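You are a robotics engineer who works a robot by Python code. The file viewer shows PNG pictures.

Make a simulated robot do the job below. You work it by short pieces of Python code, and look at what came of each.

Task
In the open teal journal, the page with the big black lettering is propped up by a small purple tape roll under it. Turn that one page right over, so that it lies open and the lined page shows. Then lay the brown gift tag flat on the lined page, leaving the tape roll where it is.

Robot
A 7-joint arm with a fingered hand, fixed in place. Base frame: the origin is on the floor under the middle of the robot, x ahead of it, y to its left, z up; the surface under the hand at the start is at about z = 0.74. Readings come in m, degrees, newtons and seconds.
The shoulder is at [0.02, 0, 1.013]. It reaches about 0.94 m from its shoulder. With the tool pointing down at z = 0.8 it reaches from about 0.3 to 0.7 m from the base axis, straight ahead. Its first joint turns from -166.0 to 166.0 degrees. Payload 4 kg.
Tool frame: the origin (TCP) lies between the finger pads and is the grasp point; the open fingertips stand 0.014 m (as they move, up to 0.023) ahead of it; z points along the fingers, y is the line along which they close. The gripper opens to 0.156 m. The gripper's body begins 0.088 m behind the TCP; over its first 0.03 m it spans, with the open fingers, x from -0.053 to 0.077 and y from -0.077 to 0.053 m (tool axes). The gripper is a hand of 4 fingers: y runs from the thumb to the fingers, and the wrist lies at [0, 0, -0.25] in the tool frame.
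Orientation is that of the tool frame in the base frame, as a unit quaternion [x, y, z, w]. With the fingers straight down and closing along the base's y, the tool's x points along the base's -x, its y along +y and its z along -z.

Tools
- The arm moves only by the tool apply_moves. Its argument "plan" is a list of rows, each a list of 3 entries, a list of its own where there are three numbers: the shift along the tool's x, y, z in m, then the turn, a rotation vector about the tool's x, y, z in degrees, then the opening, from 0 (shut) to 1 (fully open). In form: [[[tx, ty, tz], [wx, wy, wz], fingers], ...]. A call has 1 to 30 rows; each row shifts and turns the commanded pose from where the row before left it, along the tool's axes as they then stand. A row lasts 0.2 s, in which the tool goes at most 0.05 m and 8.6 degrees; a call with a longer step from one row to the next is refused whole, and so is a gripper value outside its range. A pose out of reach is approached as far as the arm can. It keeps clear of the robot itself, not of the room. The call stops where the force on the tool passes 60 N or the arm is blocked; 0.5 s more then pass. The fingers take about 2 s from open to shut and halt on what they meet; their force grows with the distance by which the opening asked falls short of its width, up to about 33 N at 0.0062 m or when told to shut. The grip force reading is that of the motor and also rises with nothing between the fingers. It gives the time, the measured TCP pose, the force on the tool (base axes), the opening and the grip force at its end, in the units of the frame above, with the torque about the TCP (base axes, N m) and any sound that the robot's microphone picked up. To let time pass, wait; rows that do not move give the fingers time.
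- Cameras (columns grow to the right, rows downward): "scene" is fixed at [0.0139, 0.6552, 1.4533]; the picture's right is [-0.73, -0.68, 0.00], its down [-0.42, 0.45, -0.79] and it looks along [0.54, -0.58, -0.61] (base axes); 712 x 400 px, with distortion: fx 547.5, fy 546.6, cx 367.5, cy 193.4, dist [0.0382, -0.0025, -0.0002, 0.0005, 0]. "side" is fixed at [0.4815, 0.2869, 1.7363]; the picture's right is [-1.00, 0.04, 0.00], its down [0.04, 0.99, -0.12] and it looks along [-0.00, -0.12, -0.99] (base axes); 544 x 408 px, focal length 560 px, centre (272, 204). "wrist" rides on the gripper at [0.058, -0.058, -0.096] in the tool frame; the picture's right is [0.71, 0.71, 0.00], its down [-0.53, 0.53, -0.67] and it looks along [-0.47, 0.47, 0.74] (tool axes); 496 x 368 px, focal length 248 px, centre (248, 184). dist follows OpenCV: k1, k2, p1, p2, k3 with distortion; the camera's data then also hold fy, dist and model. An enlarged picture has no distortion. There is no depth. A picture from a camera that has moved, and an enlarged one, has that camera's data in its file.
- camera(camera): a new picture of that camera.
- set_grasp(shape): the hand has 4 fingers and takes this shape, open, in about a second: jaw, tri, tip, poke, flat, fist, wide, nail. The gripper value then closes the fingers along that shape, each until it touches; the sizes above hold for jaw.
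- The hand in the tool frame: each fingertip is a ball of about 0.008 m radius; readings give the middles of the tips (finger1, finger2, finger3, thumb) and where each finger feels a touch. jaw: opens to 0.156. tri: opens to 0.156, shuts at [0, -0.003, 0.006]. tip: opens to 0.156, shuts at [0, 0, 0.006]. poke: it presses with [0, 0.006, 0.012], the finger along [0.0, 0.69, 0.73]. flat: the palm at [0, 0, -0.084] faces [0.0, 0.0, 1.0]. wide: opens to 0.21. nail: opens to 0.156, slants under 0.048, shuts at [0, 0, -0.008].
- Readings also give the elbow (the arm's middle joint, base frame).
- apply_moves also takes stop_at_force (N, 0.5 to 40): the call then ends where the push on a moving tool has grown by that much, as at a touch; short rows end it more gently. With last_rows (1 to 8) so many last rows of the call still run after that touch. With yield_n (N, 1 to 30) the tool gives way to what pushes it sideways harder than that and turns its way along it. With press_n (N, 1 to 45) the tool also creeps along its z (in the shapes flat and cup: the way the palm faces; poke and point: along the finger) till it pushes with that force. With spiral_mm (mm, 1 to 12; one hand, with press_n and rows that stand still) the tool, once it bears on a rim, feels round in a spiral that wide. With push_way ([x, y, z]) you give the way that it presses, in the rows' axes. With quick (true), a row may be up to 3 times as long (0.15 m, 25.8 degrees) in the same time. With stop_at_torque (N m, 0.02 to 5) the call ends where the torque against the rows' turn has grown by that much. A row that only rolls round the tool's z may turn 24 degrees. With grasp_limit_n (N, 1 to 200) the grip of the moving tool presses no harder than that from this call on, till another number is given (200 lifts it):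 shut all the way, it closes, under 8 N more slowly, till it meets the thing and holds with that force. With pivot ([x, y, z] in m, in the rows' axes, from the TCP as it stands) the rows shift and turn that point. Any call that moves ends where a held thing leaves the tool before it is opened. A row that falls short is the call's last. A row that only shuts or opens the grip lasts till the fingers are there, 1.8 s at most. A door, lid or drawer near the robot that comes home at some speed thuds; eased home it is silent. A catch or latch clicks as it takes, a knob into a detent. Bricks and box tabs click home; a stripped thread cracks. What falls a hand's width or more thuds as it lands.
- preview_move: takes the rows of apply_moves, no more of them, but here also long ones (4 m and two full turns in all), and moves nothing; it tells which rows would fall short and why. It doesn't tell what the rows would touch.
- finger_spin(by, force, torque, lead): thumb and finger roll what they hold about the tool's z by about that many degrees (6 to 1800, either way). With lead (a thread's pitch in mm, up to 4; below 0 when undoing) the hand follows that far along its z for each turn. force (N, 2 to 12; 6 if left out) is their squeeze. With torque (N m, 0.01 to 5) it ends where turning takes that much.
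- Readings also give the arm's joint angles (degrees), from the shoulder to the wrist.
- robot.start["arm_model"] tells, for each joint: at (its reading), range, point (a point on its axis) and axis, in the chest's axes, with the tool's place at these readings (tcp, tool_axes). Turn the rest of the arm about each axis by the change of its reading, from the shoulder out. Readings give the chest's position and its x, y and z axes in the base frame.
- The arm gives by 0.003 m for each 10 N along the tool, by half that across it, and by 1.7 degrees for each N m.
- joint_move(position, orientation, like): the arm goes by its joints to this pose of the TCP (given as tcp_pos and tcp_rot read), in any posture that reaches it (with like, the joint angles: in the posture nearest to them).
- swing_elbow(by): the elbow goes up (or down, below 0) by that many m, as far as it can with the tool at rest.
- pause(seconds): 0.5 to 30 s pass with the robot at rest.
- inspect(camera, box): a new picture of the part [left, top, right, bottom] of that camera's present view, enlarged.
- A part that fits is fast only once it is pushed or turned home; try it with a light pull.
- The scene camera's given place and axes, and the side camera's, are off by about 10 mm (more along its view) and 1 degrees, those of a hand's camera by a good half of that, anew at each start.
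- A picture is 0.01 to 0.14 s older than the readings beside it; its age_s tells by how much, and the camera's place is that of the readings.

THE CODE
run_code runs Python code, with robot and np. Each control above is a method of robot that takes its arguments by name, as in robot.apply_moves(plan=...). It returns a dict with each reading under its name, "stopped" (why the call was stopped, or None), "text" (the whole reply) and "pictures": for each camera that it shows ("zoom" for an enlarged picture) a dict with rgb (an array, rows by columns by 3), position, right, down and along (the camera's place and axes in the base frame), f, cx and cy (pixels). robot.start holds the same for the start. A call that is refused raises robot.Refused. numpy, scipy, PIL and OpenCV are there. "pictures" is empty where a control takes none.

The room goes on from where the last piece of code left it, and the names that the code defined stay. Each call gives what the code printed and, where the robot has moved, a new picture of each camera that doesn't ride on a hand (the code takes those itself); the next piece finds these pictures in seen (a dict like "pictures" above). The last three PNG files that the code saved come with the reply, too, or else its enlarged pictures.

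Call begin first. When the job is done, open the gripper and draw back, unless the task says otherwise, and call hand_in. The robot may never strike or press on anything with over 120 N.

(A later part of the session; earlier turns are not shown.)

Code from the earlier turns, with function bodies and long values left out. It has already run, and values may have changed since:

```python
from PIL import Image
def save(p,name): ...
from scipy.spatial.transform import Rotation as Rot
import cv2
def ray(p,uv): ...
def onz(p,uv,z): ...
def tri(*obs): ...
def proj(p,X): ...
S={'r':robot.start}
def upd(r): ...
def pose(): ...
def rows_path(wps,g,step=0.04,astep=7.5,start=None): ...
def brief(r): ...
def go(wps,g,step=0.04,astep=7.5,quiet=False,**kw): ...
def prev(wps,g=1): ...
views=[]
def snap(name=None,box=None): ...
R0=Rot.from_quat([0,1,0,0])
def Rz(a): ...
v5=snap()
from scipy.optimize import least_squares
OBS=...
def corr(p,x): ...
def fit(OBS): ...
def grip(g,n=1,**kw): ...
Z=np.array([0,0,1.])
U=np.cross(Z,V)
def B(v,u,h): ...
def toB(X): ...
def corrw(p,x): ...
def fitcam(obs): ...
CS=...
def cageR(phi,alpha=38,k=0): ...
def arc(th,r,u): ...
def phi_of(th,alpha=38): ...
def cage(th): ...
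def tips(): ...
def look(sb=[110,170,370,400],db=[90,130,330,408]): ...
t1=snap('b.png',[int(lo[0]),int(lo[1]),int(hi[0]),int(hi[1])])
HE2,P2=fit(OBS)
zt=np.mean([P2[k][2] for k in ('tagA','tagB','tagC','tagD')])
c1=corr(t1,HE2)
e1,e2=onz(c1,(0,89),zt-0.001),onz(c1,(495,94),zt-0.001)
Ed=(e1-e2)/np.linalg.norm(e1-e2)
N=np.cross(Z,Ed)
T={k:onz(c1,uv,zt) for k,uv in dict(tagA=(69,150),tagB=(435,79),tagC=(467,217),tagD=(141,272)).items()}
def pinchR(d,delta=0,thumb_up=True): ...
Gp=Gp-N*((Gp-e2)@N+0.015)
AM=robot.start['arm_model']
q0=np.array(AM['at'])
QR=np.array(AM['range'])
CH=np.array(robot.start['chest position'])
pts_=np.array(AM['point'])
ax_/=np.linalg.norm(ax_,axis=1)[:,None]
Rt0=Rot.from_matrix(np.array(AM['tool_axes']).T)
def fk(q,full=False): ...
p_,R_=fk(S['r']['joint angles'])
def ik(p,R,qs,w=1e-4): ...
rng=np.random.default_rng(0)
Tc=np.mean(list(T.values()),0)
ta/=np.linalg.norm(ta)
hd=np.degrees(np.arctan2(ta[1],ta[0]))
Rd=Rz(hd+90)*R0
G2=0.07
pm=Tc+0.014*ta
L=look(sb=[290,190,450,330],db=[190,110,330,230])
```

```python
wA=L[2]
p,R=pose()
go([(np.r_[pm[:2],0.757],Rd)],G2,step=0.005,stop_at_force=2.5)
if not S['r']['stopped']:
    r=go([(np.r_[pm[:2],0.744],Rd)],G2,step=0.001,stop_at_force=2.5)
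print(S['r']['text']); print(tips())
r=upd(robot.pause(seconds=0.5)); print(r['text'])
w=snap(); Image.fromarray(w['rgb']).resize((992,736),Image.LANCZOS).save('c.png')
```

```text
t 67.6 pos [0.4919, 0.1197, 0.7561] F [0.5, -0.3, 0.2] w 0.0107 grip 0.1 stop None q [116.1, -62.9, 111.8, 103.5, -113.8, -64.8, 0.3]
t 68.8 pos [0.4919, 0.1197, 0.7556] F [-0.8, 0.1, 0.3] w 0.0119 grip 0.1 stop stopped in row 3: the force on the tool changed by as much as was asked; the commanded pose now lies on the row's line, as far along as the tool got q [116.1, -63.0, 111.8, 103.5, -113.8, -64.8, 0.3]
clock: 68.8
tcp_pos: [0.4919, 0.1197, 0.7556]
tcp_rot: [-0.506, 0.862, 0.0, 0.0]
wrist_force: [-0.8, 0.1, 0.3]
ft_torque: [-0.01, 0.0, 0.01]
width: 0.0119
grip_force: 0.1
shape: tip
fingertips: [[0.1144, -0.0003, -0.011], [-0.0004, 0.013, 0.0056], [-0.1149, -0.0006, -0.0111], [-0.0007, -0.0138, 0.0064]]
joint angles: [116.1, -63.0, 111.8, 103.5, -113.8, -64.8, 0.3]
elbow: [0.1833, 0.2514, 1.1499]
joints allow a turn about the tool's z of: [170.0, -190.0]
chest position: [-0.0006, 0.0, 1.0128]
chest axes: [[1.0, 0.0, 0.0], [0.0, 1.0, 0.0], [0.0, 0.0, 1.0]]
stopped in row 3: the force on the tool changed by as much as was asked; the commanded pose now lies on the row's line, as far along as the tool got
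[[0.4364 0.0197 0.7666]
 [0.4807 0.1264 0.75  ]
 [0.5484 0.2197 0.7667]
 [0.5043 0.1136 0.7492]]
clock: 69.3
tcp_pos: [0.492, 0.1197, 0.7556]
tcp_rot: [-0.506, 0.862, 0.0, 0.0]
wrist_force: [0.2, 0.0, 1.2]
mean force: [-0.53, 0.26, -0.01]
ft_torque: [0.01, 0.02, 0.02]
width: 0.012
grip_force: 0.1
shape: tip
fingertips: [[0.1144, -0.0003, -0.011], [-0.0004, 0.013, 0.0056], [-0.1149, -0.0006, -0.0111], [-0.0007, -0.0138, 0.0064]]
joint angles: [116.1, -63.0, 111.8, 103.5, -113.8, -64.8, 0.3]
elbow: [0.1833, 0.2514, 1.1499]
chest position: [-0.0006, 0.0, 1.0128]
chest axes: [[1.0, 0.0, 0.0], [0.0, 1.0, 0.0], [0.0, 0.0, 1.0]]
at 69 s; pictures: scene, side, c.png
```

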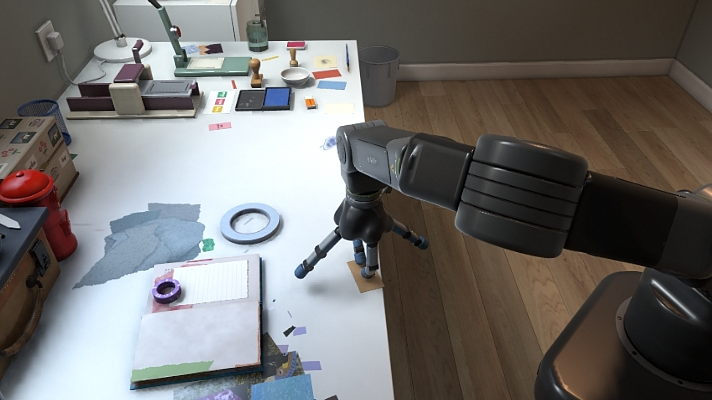

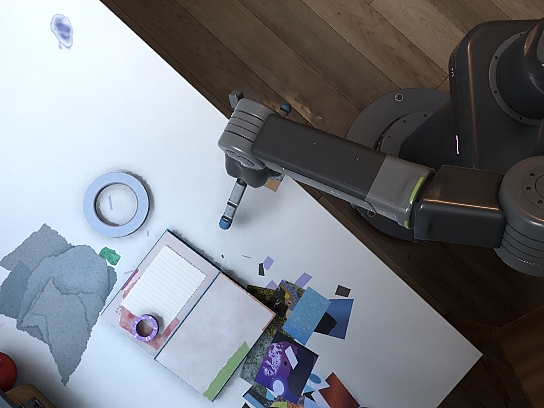

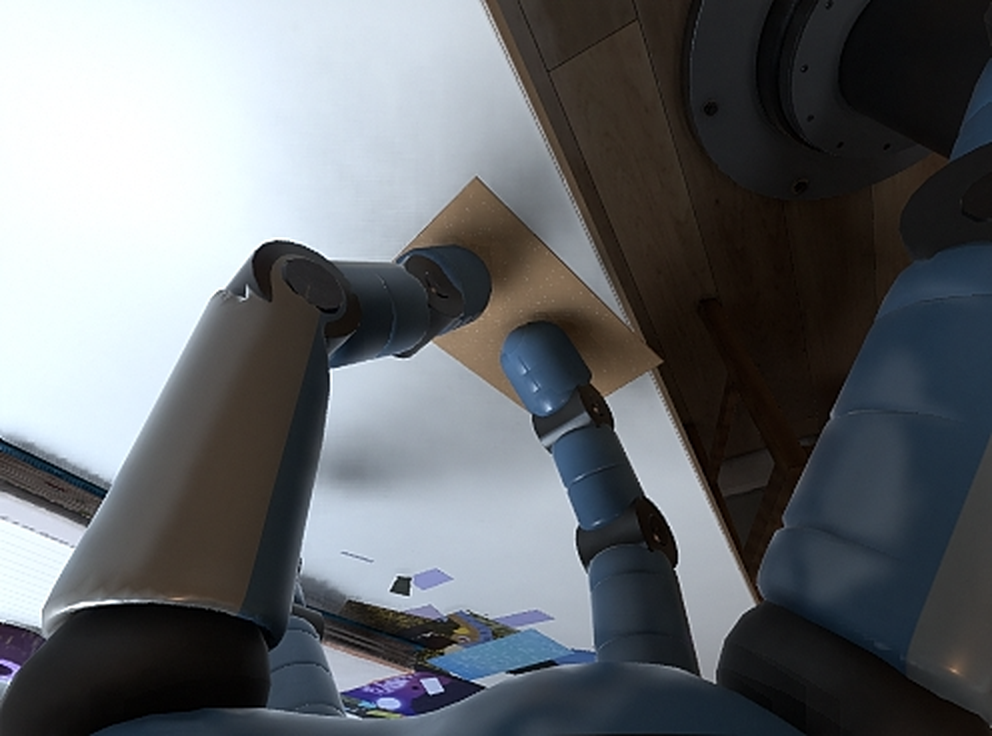

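```python
r=grip(G2,8,press_n=4); print(r['text']); print(tips())
w=snap(); Image.fromarray(w['rgb']).resize((992,736),Image.LANCZOS).save('c.png')
```

```text
clock: 71.2
tcp_pos: [0.4917, 0.1201, 0.7558]
tcp_rot: [-0.506, 0.862, 0.0, 0.0]
wrist_force: [0.4, -0.2, 1.4]
mean force: [-0.13, -0.66, 4.53]
ft_torque: [-0.01, -0.03, -0.02]
width: 0.0099
grip_force: 0.1
shape: tip
fingertips: [[0.1144, -0.0003, -0.011], [-0.0004, 0.013, 0.0056], [-0.1149, -0.0006, -0.0111], [0.0001, -0.0133, 0.0064]]
touch: [-, [-0.0003, 0.0111, 0.015], -, [0.0002, -0.0147, 0.0152]]
joint angles: [116.0, -63.0, 111.7, 103.5, -113.7, -64.8, 0.4]
elbow: [0.1791, 0.2513, 1.1491]
joints allow a turn about the tool's z of: [170.0, -190.0]
chest position: [-0.0006, 0.0, 1.0128]
chest axes: [[1.0, 0.0, 0.0], [0.0, 1.0, 0.0], [0.0, 0.0, 1.0]]
[[0.4362 0.0201 0.7668]
 [0.4805 0.1268 0.7502]
 [0.5482 0.2201 0.7669]
 [0.5033 0.1135 0.7494]]
at 71 s; pictures: scene, side, c.png
```

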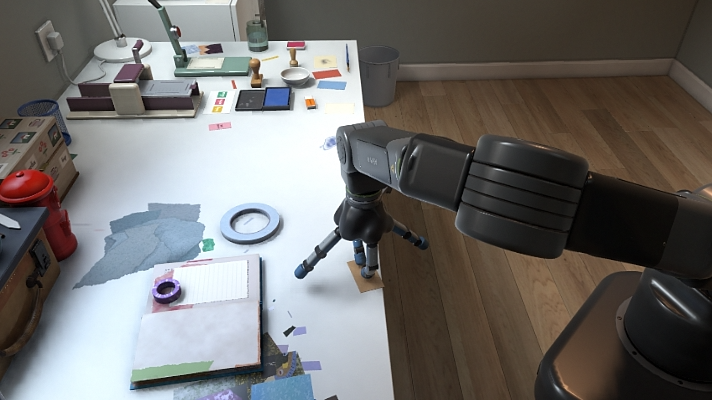

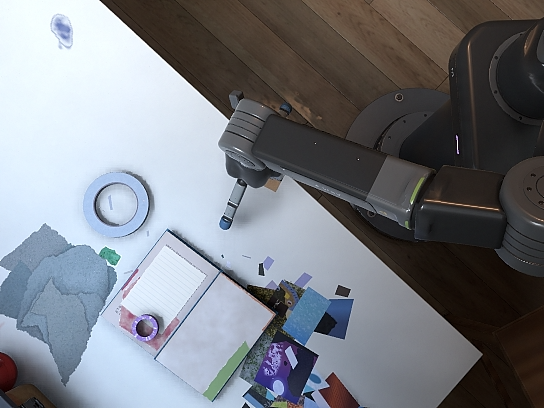

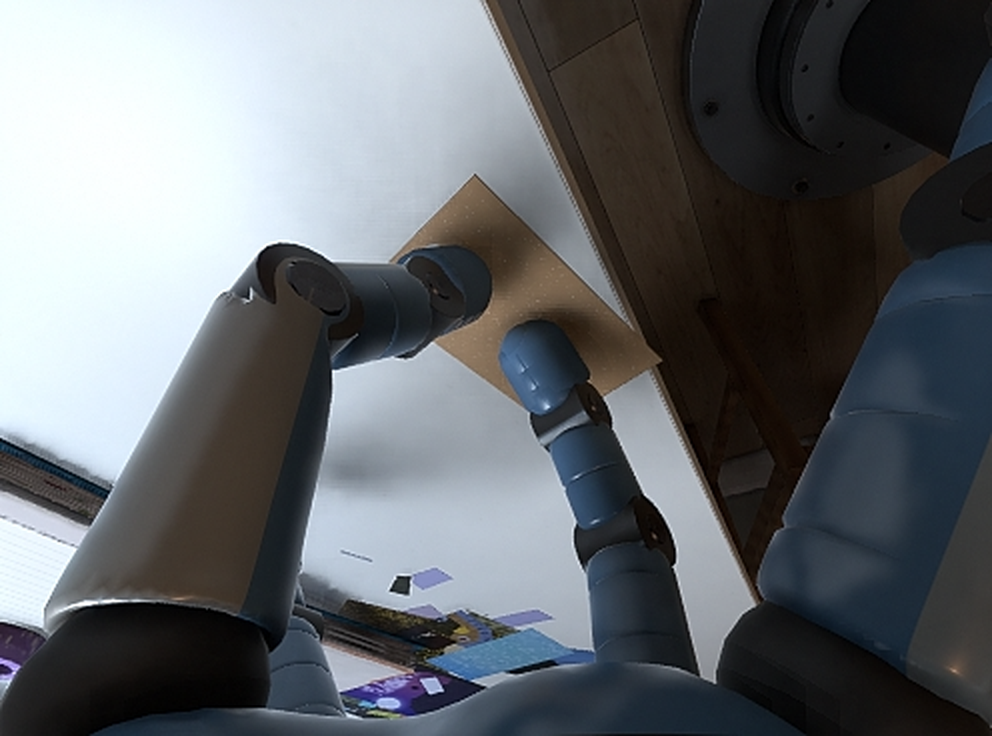

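```python
ZT=0.7407
def fit2(OBS,zfix):
    names=list(OBS)
    X0=np.concatenate([np.zeros(6)]+[tri(*OBS[n])[0] for n in names])
    def res(x):
        out=list(x[:3]/0.005)+list(x[3:6]/0.01)
        for i,n in enumerate(names):
            X=x[6+3*i:9+3*i]
            if n in zfix: out.append((X[2]-zfix[n])/0.0005)
            for p,uv in OBS[n]:
                out+=list((proj(corr(p,x),X)-uv)/max(1.0,p['f']*0.002))
        return np.array(out)
    s=least_squares(res,X0,loss='soft_l1')
    print('hand-eye',s.x[:3],np.degrees(s.x[3:6]),'rms',np.sqrt(np.mean(s.fun**2)))
    return s.x[:6],{n:s.x[6+3*i:9+3*i] for i,n in enumerate(names)}
rawA=[v for v in views if np.allclose(v['tp'],wA['tp'])][0]
OBS['tagA'].append((rawA,(238,77.5))); OBS['tagB'].append((rawA,(326,167.5)))
HE,P3=fit2(OBS,dict(tagA=ZT,tagB=ZT,tagC=ZT,tagD=ZT,green=ZT-0.001,lav=ZT-0.001,strip=ZT-0.001))
for k in P3: print(k,P3[k])
r=upd(robot.apply_moves(plan=[[[0,0,0],[0,0,-2.5],G2]]*10,press_n=4)); print(r['text'])
w=snap(); Image.fromarray(w['rgb']).resize((992,736),Image.LANCZOS).save('c.png')
```

```text
hand-eye [-0.002   0.0047 -0.0059] [ 0.872   0.057  -0.4629] rms 0.9019732546914614
cover_bot [0.6505 0.2224 0.7421]
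lined_bot [0.6496 0.2275 0.7552]
free_bot [0.6361 0.2379 0.822 ]
sp_bot [0.5588 0.3018 0.7565]
green [0.5549 0.2761 0.7399]
lav [0.686  0.2307 0.74  ]
left_bot [0.4657 0.3787 0.7567]
strip [0.5127 0.2798 0.7397]
tagA [0.5041 0.0872 0.7406]
tagD [0.5258 0.1259 0.7406]
tagC [0.4565 0.1649 0.7405]
tagB [0.4348 0.1258 0.7407]
clock: 73.7
tcp_pos: [0.4913, 0.1193, 0.7563]
tcp_rot: [-0.678, 0.735, -0.002, 0.002]
wrist_force: [0.5, 0.4, 4.1]
ft_torque: [0.0, 0.0, -0.04]
width: 0.0104
grip_force: 0.0
shape: tip
fingertips: [[0.1144, -0.0003, -0.011], [0.0012, 0.0124, 0.0055], [-0.1149, -0.0006, -0.0111], [0.0008, -0.0141, 0.0062]]
touch: [-, [-0.0007, 0.0123, 0.015], -, [0.0, -0.0143, 0.0161]]
joint angles: [116.8, -60.9, 113.8, 103.7, -115.8, -62.5, -23.5]
elbow: [0.185, 0.2459, 1.1579]
joints allow a turn about the tool's z of: [200.0, -170.0]
chest position: [-0.0006, 0.0, 1.0128]
chest axes: [[1.0, 0.0, 0.0001], [0.0, 1.0, 0.0], [-0.0001, 0.0, 1.0]]
at 74 s; pictures: scene, side, c.png
```

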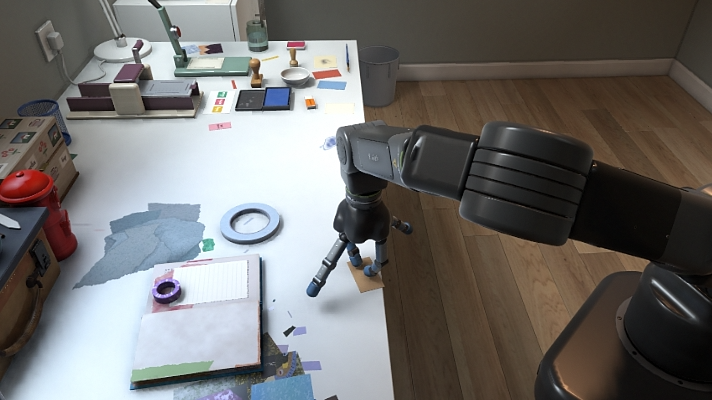

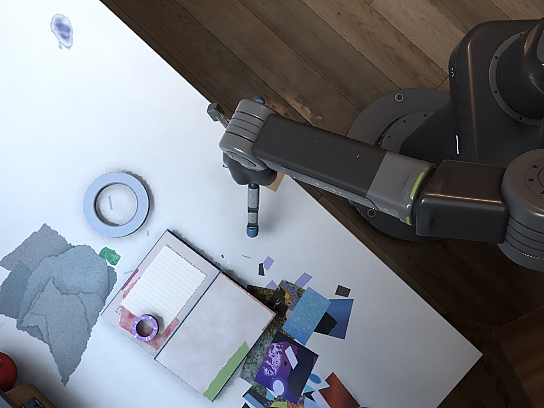

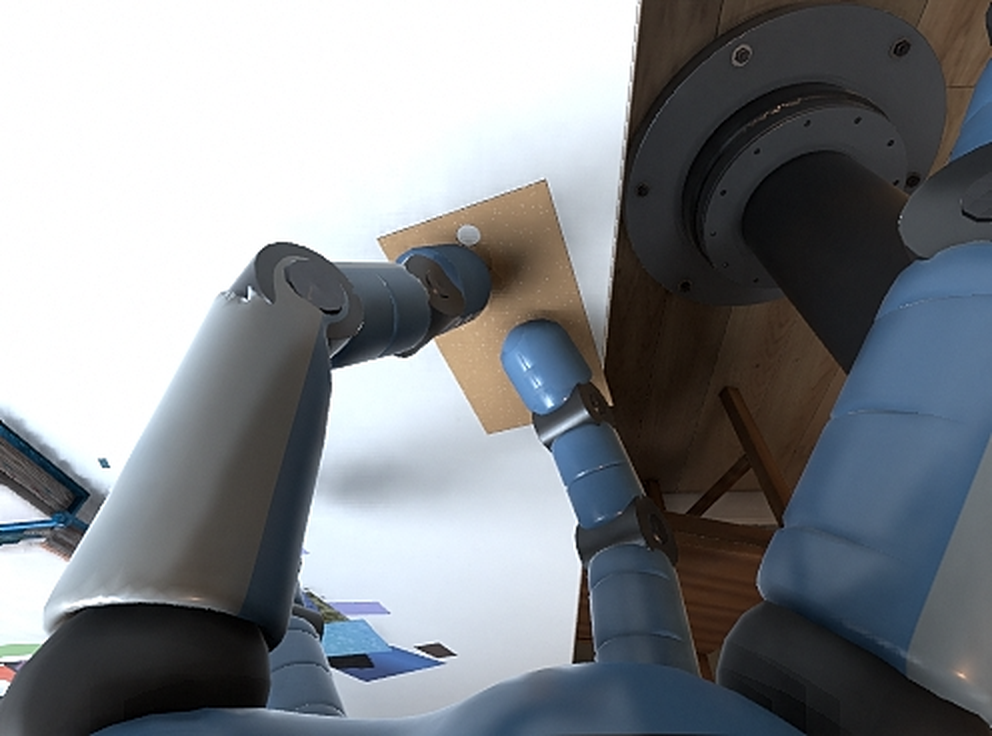

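```python
def tagpix(box=[335,245,400,305]):
    z=robot.inspect(camera='scene',box=box)['pictures']['zoom']; return corrw(z,CS)
r=upd(robot.apply_moves(plan=[[[0,0,0],[0,0,2.5],G2]]*10,press_n=3)); brief(r)
s0=tagpix(); save(s0,'a.png')
def slide(d,n,g,f,rot=0):
    p,R=pose(); rows=[]
    for i in range(n):
        dd=R.inv().apply(np.array(d)/n); dd[2]=0
        rows.append([dd.tolist(),[0,0,-rot/n],g]); R=R*Rot.from_rotvec([0,0,np.radians(-rot/n)])
    r=upd(robot.apply_moves(plan=rows,press_n=f)); brief(r); return r
r=slide(-0.008*N,8,G2,4); print(r['text'])
s1=tagpix(); save(s1,'b.png')
w=snap(); Image.fromarray(w['rgb']).resize((992,736),Image.LANCZOS).save('c.png')
```

```text
t 76.3 pos [0.4913, 0.1189, 0.7563] F [0.9, -0.9, 2.7] w 0.0095 grip 0.1 stop None q [115.5, -63.9, 110.9, 103.8, -112.5, -65.3, 0.0]
t 78.5 pos [0.4876, 0.114, 0.7565] F [0.8, 0.3, 4.6] w 0.0106 grip 0.1 stop None q [115.1, -63.4, 110.6, 105.4, -112.2, -64.7, -1.3]
clock: 78.5
tcp_pos: [0.4876, 0.114, 0.7565]
tcp_rot: [-0.503, 0.864, -0.002, 0.003]
wrist_force: [0.8, 0.3, 4.6]
ft_torque: [0.0, 0.02, -0.02]
width: 0.0106
grip_force: 0.1
shape: tip
fingertips: [[0.1144, -0.0003, -0.011], [0.0002, 0.0132, 0.0062], [-0.1149, -0.0006, -0.0111], [-0.0003, -0.012, 0.0064]]
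touch: [-, [0.0026, 0.0113, 0.0148], -, [0.0003, -0.0144, 0.0152]]
joint angles: [115.1, -63.4, 110.6, 105.4, -112.2, -64.7, -1.3]
elbow: [0.178, 0.2538, 1.1445]
joints allow a turn about the tool's z of: [170.0, -190.0]
chest position: [-0.0007, 0.0, 1.0128]
chest axes: [[1.0, 0.0, 0.0001], [0.0, 1.0, 0.0], [-0.0001, 0.0, 1.0]]
at 79 s; pictures: scene, side, a.png, b.png, c.png
```

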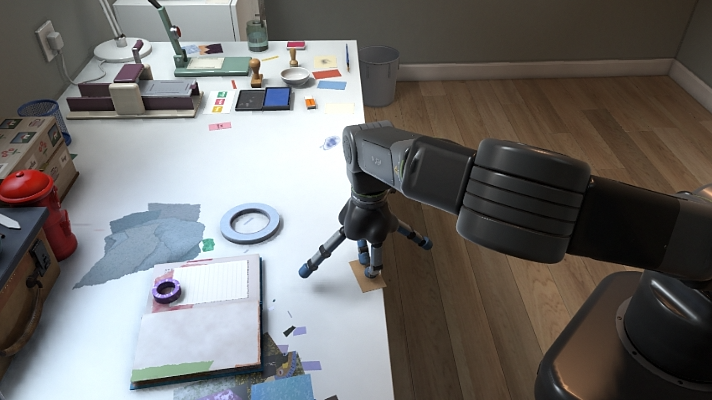

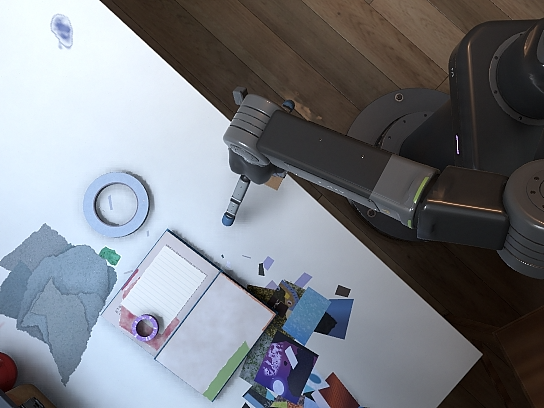

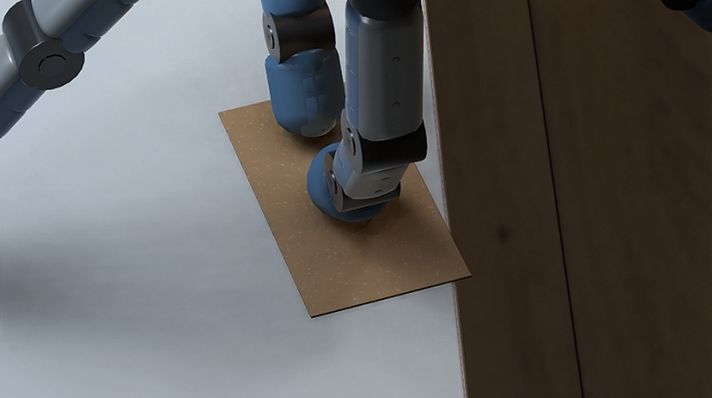

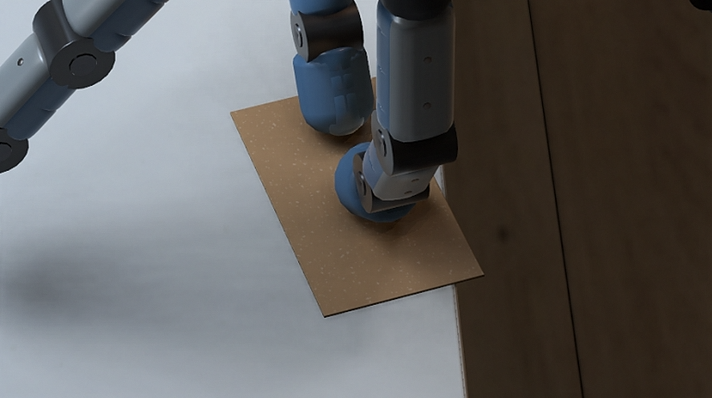

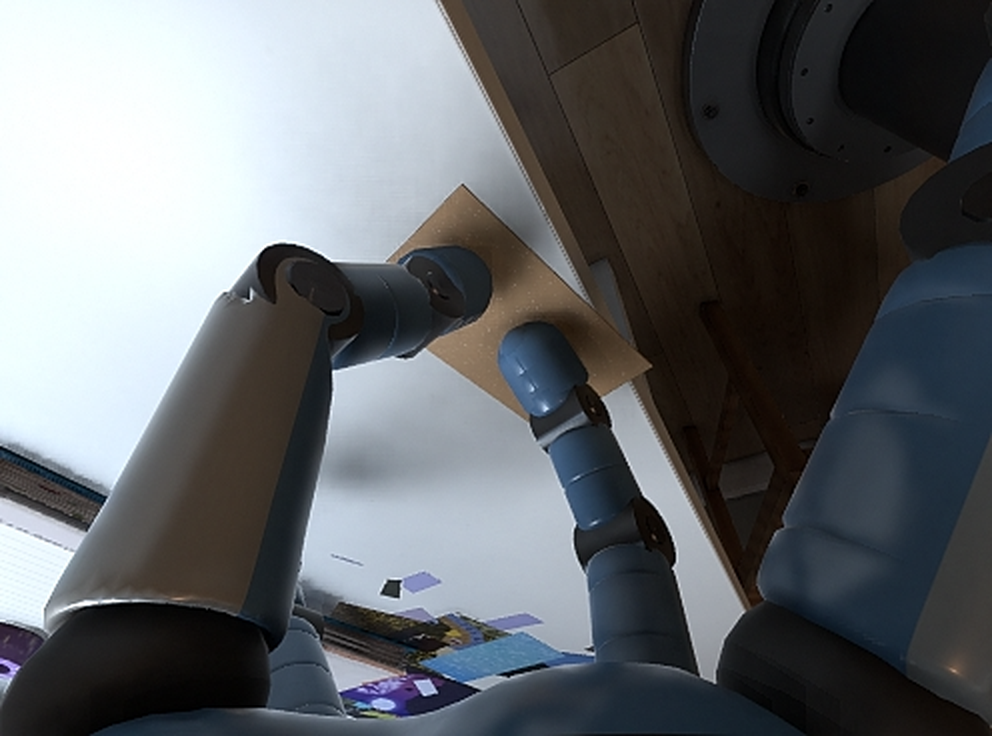

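```python
def tagcorners(z,show=None):
    im=z['rgb'].astype(np.float32); r_,g_,b_=im[...,0],im[...,1],im[...,2]
    return im
p0=pose()[0]
r=grip(G2,4,press_n=8); brief(r)
r=slide(0.015*N,15,G2,8); print(r['text']); print(pose()[0]-p0)
s1=tagpix(); save(s1,'b.png')
w=snap(); Image.fromarray(w['rgb']).resize((992,736),Image.LANCZOS).save('c.png')
```

```text
t 79.7 pos [0.4874, 0.114, 0.7565] F [2.0, 1.0, 6.5] w 0.0105 grip 0.1 stop None q [115.0, -63.4, 110.6, 105.6, -112.1, -64.5, -1.3]
t 83.3 pos [0.4965, 0.1226, 0.7562] F [-3.0, -0.5, 9.9] w 0.0098 grip 0.0 stop None q [115.8, -64.5, 110.9, 102.3, -112.5, -65.9, 0.9]
clock: 83.3
tcp_pos: [0.4965, 0.1226, 0.7562]
tcp_rot: [-0.505, 0.863, -0.001, 0.004]
wrist_force: [-3.0, -0.5, 9.9]
ft_torque: [-0.01, 0.11, 0.04]
width: 0.0098
grip_force: 0.0
shape: tip
fingertips: [[0.1144, -0.0003, -0.011], [0.0001, 0.0142, 0.0067], [-0.1149, -0.0006, -0.0111], [0.0, -0.0135, 0.0066]]
touch: [-, [0.002, 0.0134, 0.0164], -, [0.0014, -0.0145, 0.0158]]
joint angles: [115.8, -64.5, 110.9, 102.3, -112.5, -65.9, 0.9]
elbow: [0.1842, 0.2578, 1.1403]
joints allow a turn about the tool's z of: [170.0, -190.0]
chest position: [-0.0008, 0.0, 1.0128]
chest axes: [[1.0, 0.0, 0.0002], [0.0, 1.0, 0.0], [-0.0002, 0.0, 1.0]]
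[ 0.0089  0.0086 -0.0003]
at 83 s; pictures: scene, side, b.png, c.png
```

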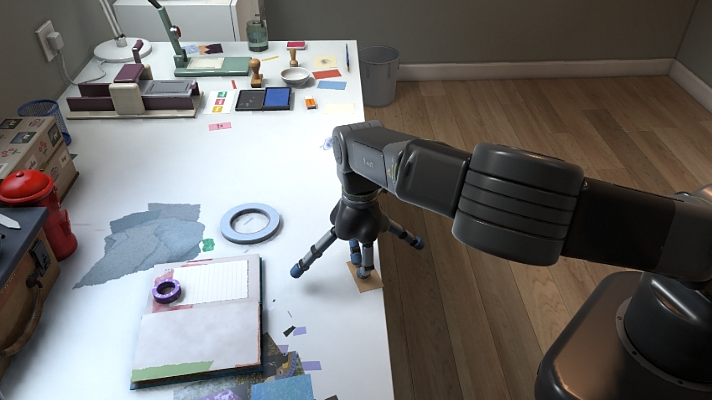

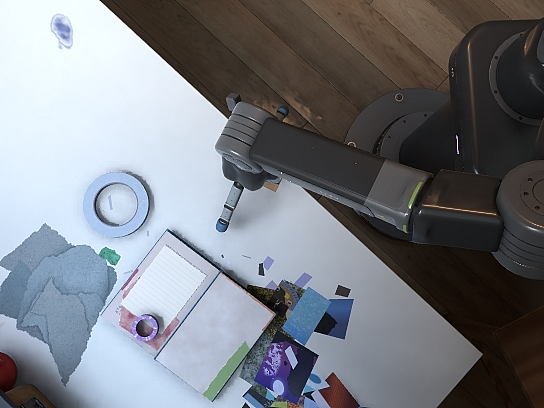

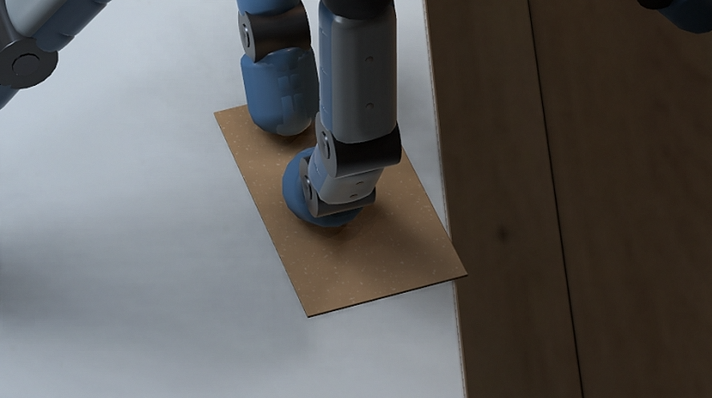

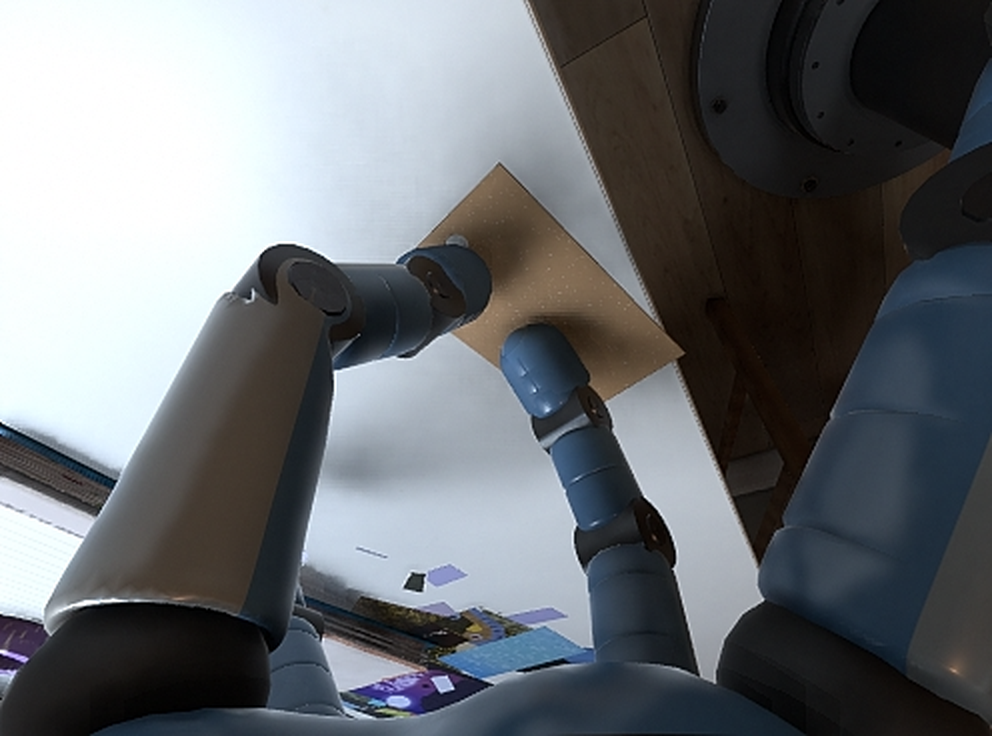

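```python
p,R=pose()
go([(p+0.008*Z,R)],G2,step=0.004)
go([(p+0.05*Z,R)],0.6,step=0.02); grip(0.6)
def find_tag(w,z,dbg=None):
    im=w['rgb'].astype(np.float32); r_,g_,b_=im[...,0],im[...,1],im[...,2]
    m=((r_>b_*1.2)&(r_>115)&(g_>85)).astype(np.uint8)
    m=cv2.morphologyEx(m,cv2.MORPH_OPEN,np.ones((3,3),np.uint8))
    n,lab,st,cen=cv2.connectedComponentsWithStats(m)
    best=None
    for i in range(1,n):
        if st[i,4]<300: continue
        cs,_=cv2.findContours((lab==i).astype(np.uint8),cv2.RETR_EXTERNAL,cv2.CHAIN_APPROX_NONE)
        X=np.array([onz(w,uv+0.5,z)[:2] for uv in cs[0][:,0,:].astype(float)])
        rc=cv2.minAreaRect((X*1000).astype(np.float32))
        sc=abs(max(rc[1])-79.5)+abs(min(rc[1])-44)
        if best is None or sc<best[0]: best=(sc,rc)
    rc=best[1]; ang=rc[2] if rc[1][0]>rc[1][1] else rc[2]+90
    ang=(ang+60)%180-60
    c=np.array([rc[0][0]/1000,rc[0][1]/1000,z]); print('tag',c,'size',np.round(rc[1],1),'heading',round(ang,1))
    return c,ang
w=corr(snap(),HE); Image.fromarray(w['rgb']).resize((992,736),Image.LANCZOS).save('c.png')
Tc,hd=find_tag(w,ZT)
c1=corr(t1,HE); e1,e2=onz(c1,(0,89),ZT-0.001),onz(c1,(495,94),ZT-0.001); Ed=(e1-e2)/np.linalg.norm(e1-e2); N=np.cross(Z,Ed); print(e2,N,(Tc-e2)@N)
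```

```text
t 84.7 pos [0.4972, 0.1254, 0.7613] F [-0.2, -0.5, -0.7] w 0.0111 grip 0.1 stop None q [115.5, -64.1, 110.4, 102.4, -112.8, -66.2, 1.0]
t 85.8 pos [0.4956, 0.1215, 0.8061] F [0.2, 0.4, 0.3] w 0.0918 grip 0.0 stop None q [113.6, -60.9, 105.6, 102.5, -116.5, -70.3, 2.0]
tag [0.4805 0.1272 0.7407] size [44.3 79.2] heading -28.7
[0.4291 0.1386 0.7397] [ 0.7094  0.7048 -0.    ] 0.02843054054507984
at 86 s; pictures: scene, side, c.png
```

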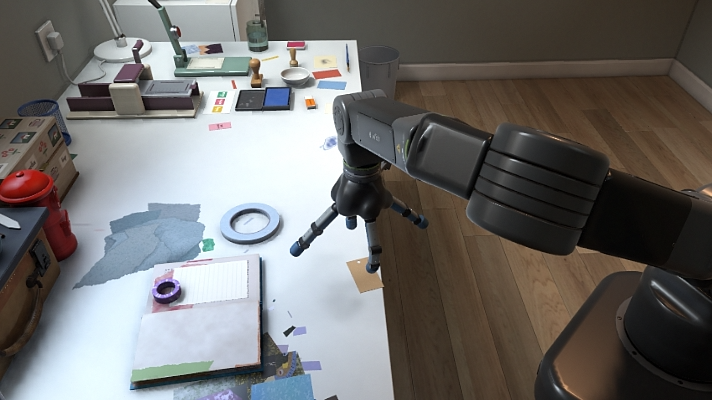

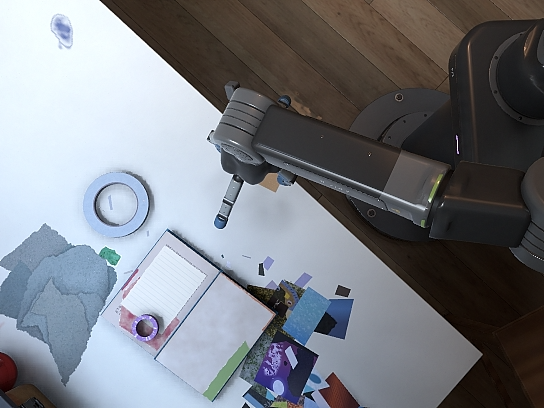

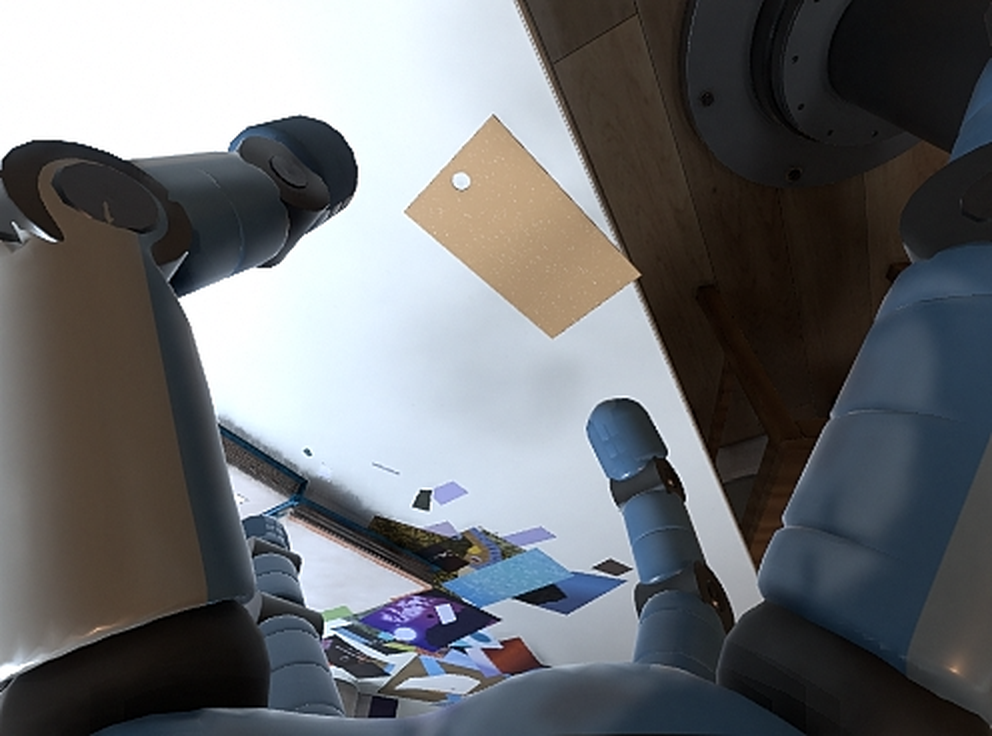

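```python
G3=0.39; Rd=Rz(hd-51.3+90)*R0
go([(np.r_[Tc[:2],0.785],Rd)],G3,step=0.02); grip(G3)
go([(np.r_[Tc[:2],0.762],Rd)],G3,step=0.005)
go([(np.r_[Tc[:2],0.7575],Rd)],G3,step=0.002,stop_at_force=4)
r=grip(G3,6,press_n=4); print(r['text']); print(tips())
w=snap(); Image.fromarray(w['rgb']).resize((992,736),Image.LANCZOS).save('a.png')
r=slide(0.005*N,12,G3,4,rot=26); print(r['text'])
s1=tagpix(); save(s1,'b.png')
w=snap(); Image.fromarray(w['rgb']).resize((992,736),Image.LANCZOS).save('c.png')
```

```text
t 88.1 pos [0.4808, 0.1256, 0.7847] F [0.8, -0.9, -0.7] w 0.061 grip 0.0 stop None q [110.2, -67.2, 102.9, 105.2, -110.0, -72.7, 50.4]
t 90.0 pos [0.4814, 0.1294, 0.7614] F [-0.1, 0.0, -0.4] w 0.061 grip 0.0 stop None q [110.8, -68.7, 105.2, 105.4, -107.4, -70.6, 49.6]
t 91.1 pos [0.4788, 0.1277, 0.7577] F [0.5, -0.4, 0.2] w 0.061 grip 0.1 stop None q [111.0, -68.9, 105.6, 105.8, -107.0, -70.1, 49.1]
clock: 92.5
tcp_pos: [0.4806, 0.1276, 0.7557]
tcp_rot: [-0.086, 0.996, 0.001, 0.001]
wrist_force: [0.7, 0.9, 4.0]
mean force: [-0.65, 0.11, 2.75]
ft_torque: [0.09, 0.02, 0.0]
width: 0.0606
grip_force: 0.1
shape: tip
fingertips: [[0.1152, 0.0004, -0.0113], [-0.0003, 0.0372, 0.0062], [-0.1136, -0.0001, -0.0095], [0.0001, -0.0383, 0.0059]]
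touch: [-, [0.0002, 0.0372, 0.0144], -, -]
joint angles: [111.1, -69.1, 105.8, 105.8, -106.7, -70.0, 49.0]
elbow: [0.1642, 0.2755, 1.1189]
joints allow a turn about the tool's z of: [120.0, -240.0]
chest position: [-0.0006, 0.0, 1.0128]
chest axes: [[1.0, 0.0, 0.0], [0.0, 1.0, 0.0], [0.0, 0.0, 1.0]]
[[0.367  0.1082 0.7668]
 [0.4745 0.1643 0.7496]
 [0.5925 0.147  0.7654]
 [0.4871 0.0899 0.7497]]
t 95.4 pos [0.4852, 0.1319, 0.7559] F [1.3, 0.6, 3.9] w 0.061 grip 0.0 stop None q [112.3, -67.4, 107.6, 104.5, -108.7, -68.6, 24.3]
clock: 95.4
tcp_pos: [0.4852, 0.1319, 0.7559]
tcp_rot: [-0.308, 0.951, 0.001, 0.0]
wrist_force: [1.3, 0.6, 3.9]
ft_torque: [0.06, 0.04, -0.13]
width: 0.061
grip_force: 0.0
shape: tip
fingertips: [[0.1152, 0.0004, -0.0113], [-0.0007, 0.0384, 0.0059], [-0.1136, -0.0001, -0.0095], [0.0001, -0.0383, 0.0059]]
touch: [-, [0.0017, 0.0378, 0.0145], -, [0.0008, -0.0412, 0.0155]]
joint angles: [112.3, -67.4, 107.6, 104.5, -108.7, -68.6, 24.3]
elbow: [0.1685, 0.2655, 1.1259]
joints allow a turn about the tool's z of: [150.0, -220.0]
chest position: [-0.0007, 0.0, 1.0128]
chest axes: [[1.0, 0.0, 0.0001], [0.0, 1.0, 0.0], [-0.0001, 0.0, 1.0]]
at 95 s; pictures: scene, side, a.png, b.png, c.png
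```

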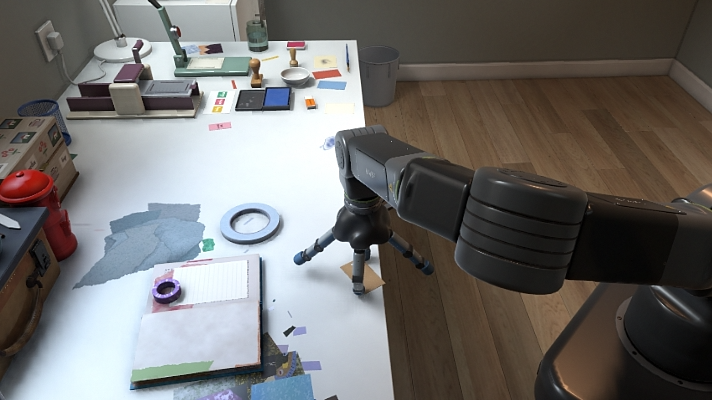

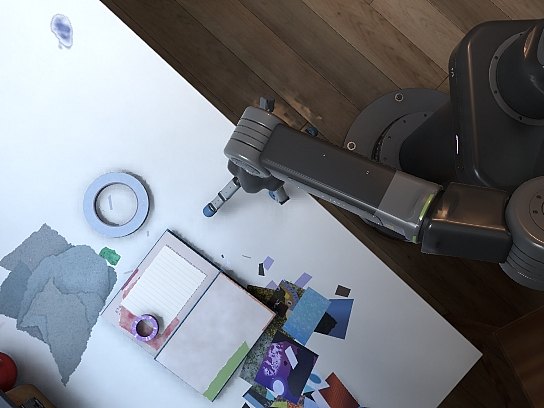

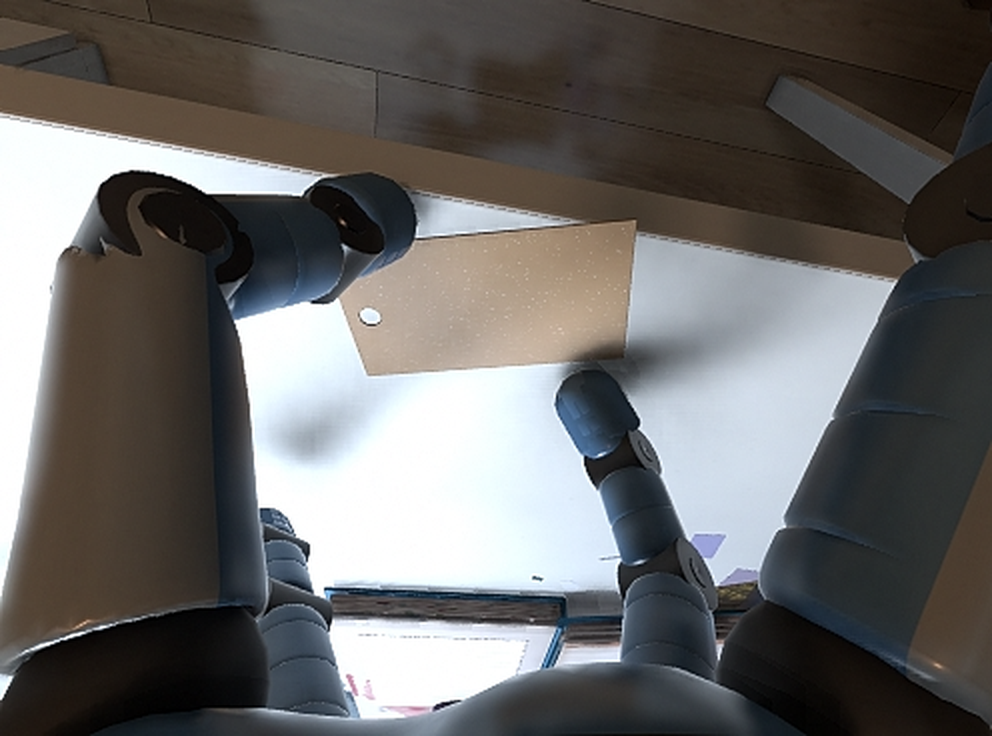

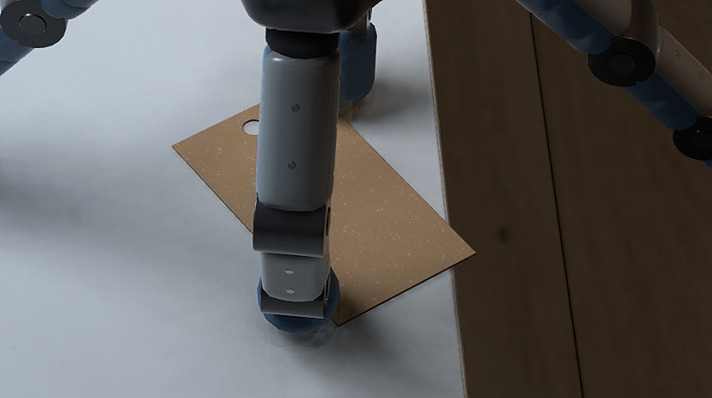

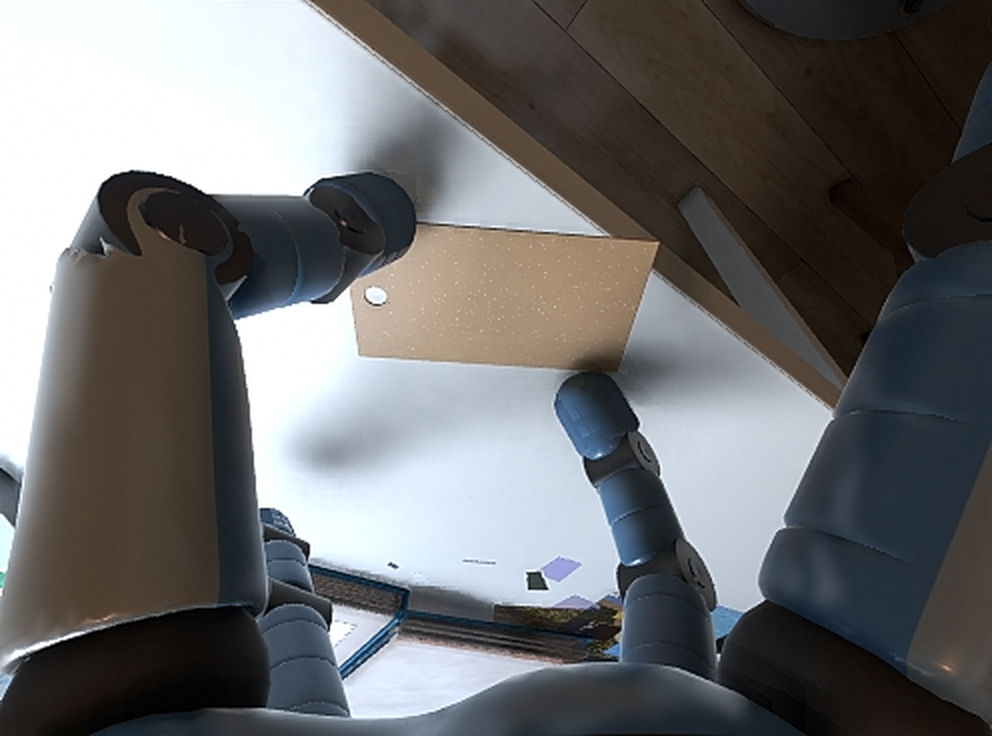

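```python
find_tag(corr(w,HE),ZT)
r=slide(0.002*N,14,G3,4,rot=30)
w=snap(); Tc,hd=find_tag(corr(w,HE),ZT); print((Tc-e2)@N,[(t-e2)@N for t in tips()])
rem=44.8-hd
if 10<rem<40:
    r=slide(0.0*N,14,G3,4,rot=rem)
w=snap(); Tc,hd=find_tag(corr(w,HE),ZT); print((Tc-e2)@N,[(t-e2)@N for t in tips()])
s1=tagpix(); save(s1,'b.png')
Image.fromarray(w['rgb']).resize((992,736),Image.LANCZOS).save('c.png')
```

```text
tag [0.4793 0.1326 0.7407] size [44.5 74.1] heading -13.6
t 98.6 pos [0.4852, 0.1319, 0.7546] F [0.3, 0.5, 3.1] w 0.0596 grip 0.1 stop None q [113.4, -65.0, 109.8, 104.0, -111.4, -66.9, -4.3]
tag [0.4806 0.1322 0.7407] size [79.5 44.2] heading 16.5
0.03200379053426263 [np.float64(-0.07255360386845257), np.float64(0.02215669640816033), np.float64(0.1410777587227135), np.float64(0.04872871091586162)]
t 102.1 pos [0.4851, 0.1315, 0.7542] F [0.0, 0.4, 5.1] w 0.061 grip 0.0 stop None q [114.1, -62.6, 111.9, 104.4, -113.8, -64.2, -31.5]
tag [0.4799 0.1296 0.7407] size [80.3 44.7] heading 44.9
0.029663279801156347 [np.float64(-0.040950290362483245), np.float64(0.0068991807522565535), np.float64(0.10905741268722237), np.float64(0.06424949721012314)]
at 102 s; pictures: scene, side, b.png, c.png
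```

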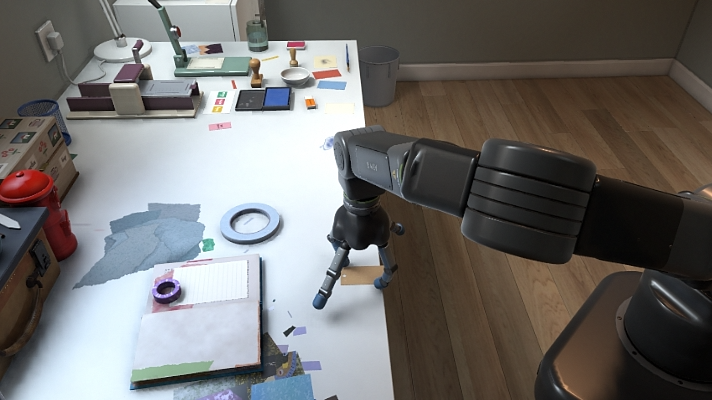

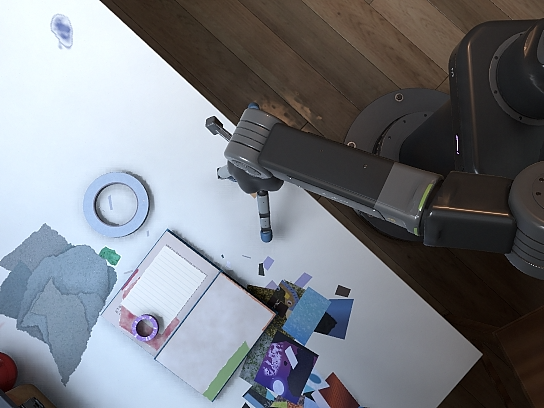

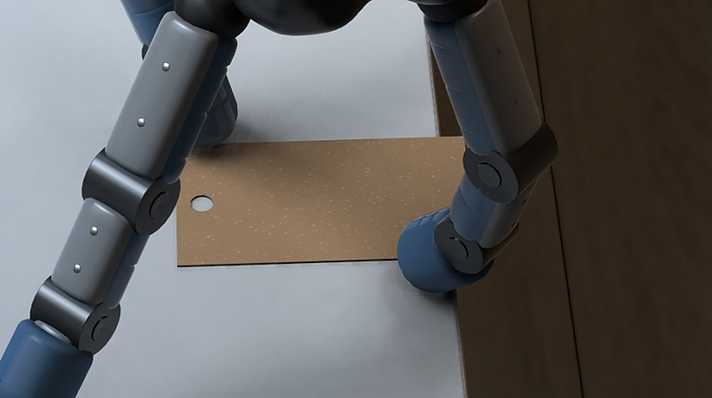

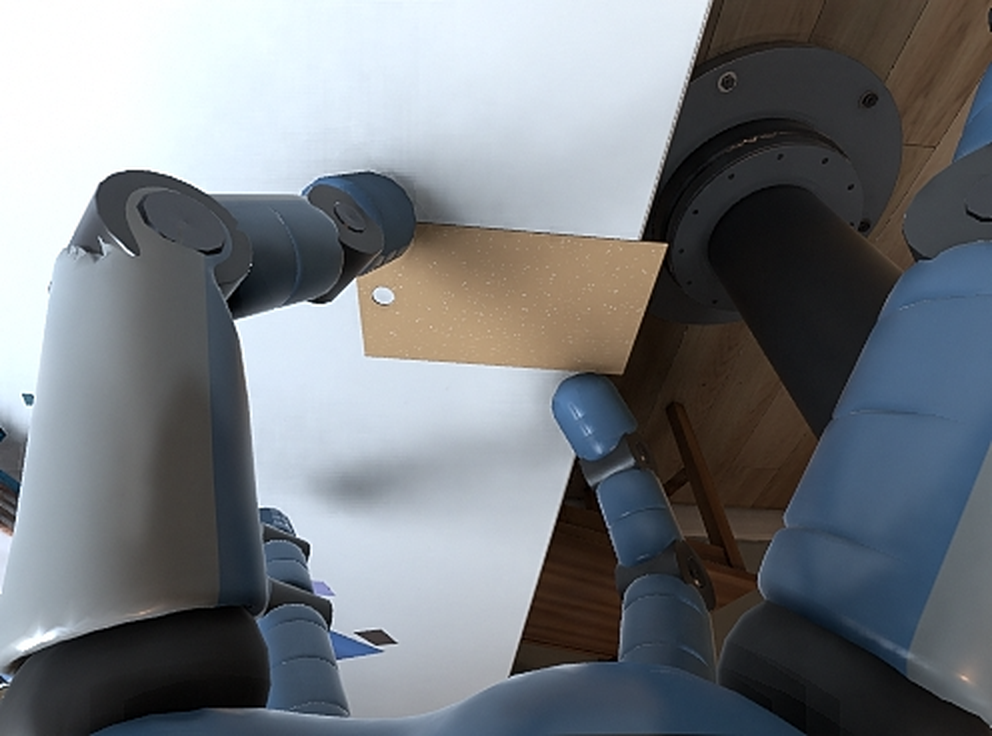

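```python
r=slide(0*N,2,G3,3,rot=-4)
p,R=pose(); go([(p+0.008*Z,R)],G3,step=0.004)
Rd=Rz(44.8)*R0; G4=0.085
pb=Tc+N*(0.0397+0.013)
go([(p+0.03*Z,R),(np.r_[pb[:2],0.79],Rd)],G3,step=0.02); grip(G4)
go([(np.r_[pb[:2],0.775],Rd)],G4,step=0.005)
w=corr(snap(),HE); Tc,hd=find_tag(w,ZT); print((Tc-e2)@N,[((t-Tc)@N,(t-Tc)@Ed) for t in tips()])
s1=tagpix([320,240,410,310]); save(s1,'b.png')
Image.fromarray(w['rgb']).resize((992,736),Image.LANCZOS).save('c.png')
```

```text
t 103.0 pos [0.4851, 0.1324, 0.7545] F [-0.2, 0.7, 2.2] w 0.0598 grip 0.1 stop None q [114.1, -63.1, 111.6, 104.1, -113.5, -65.0, -28.1]
t 104.1 pos [0.4851, 0.1313, 0.7637] F [-0.2, -0.4, -1.1] w 0.0608 grip 0.0 stop None q [113.7, -62.5, 110.8, 104.3, -114.1, -65.5, -28.0]
t 106.4 pos [0.5165, 0.1676, 0.7881] F [-0.5, 0.1, -0.3] w 0.0608 grip 0.0 stop None q [113.5, -68.8, 104.9, 94.0, -110.9, -74.9, 23.7]
t 109.1 pos [0.5178, 0.1663, 0.7762] F [-0.1, 0.9, 0.3] w 0.0126 grip 0.1 stop None q [113.7, -70.0, 105.8, 94.1, -110.0, -73.6, 23.3]
tag [0.4809 0.1319 0.7407] size [79.5 44.3] heading 45.0
0.03198873688180532 [(np.float64(-0.06474469024353646), np.float64(0.0005861888271428548)), (np.float64(0.04987698971533166), np.float64(-0.01330713768671929)), (np.float64(0.1655521506412286), np.float64(0.0012113146526554228)), (np.float64(0.04985024300348295), np.float64(0.015491471354019504))]
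at 109 s; pictures: scene, side, b.png, c.png
```

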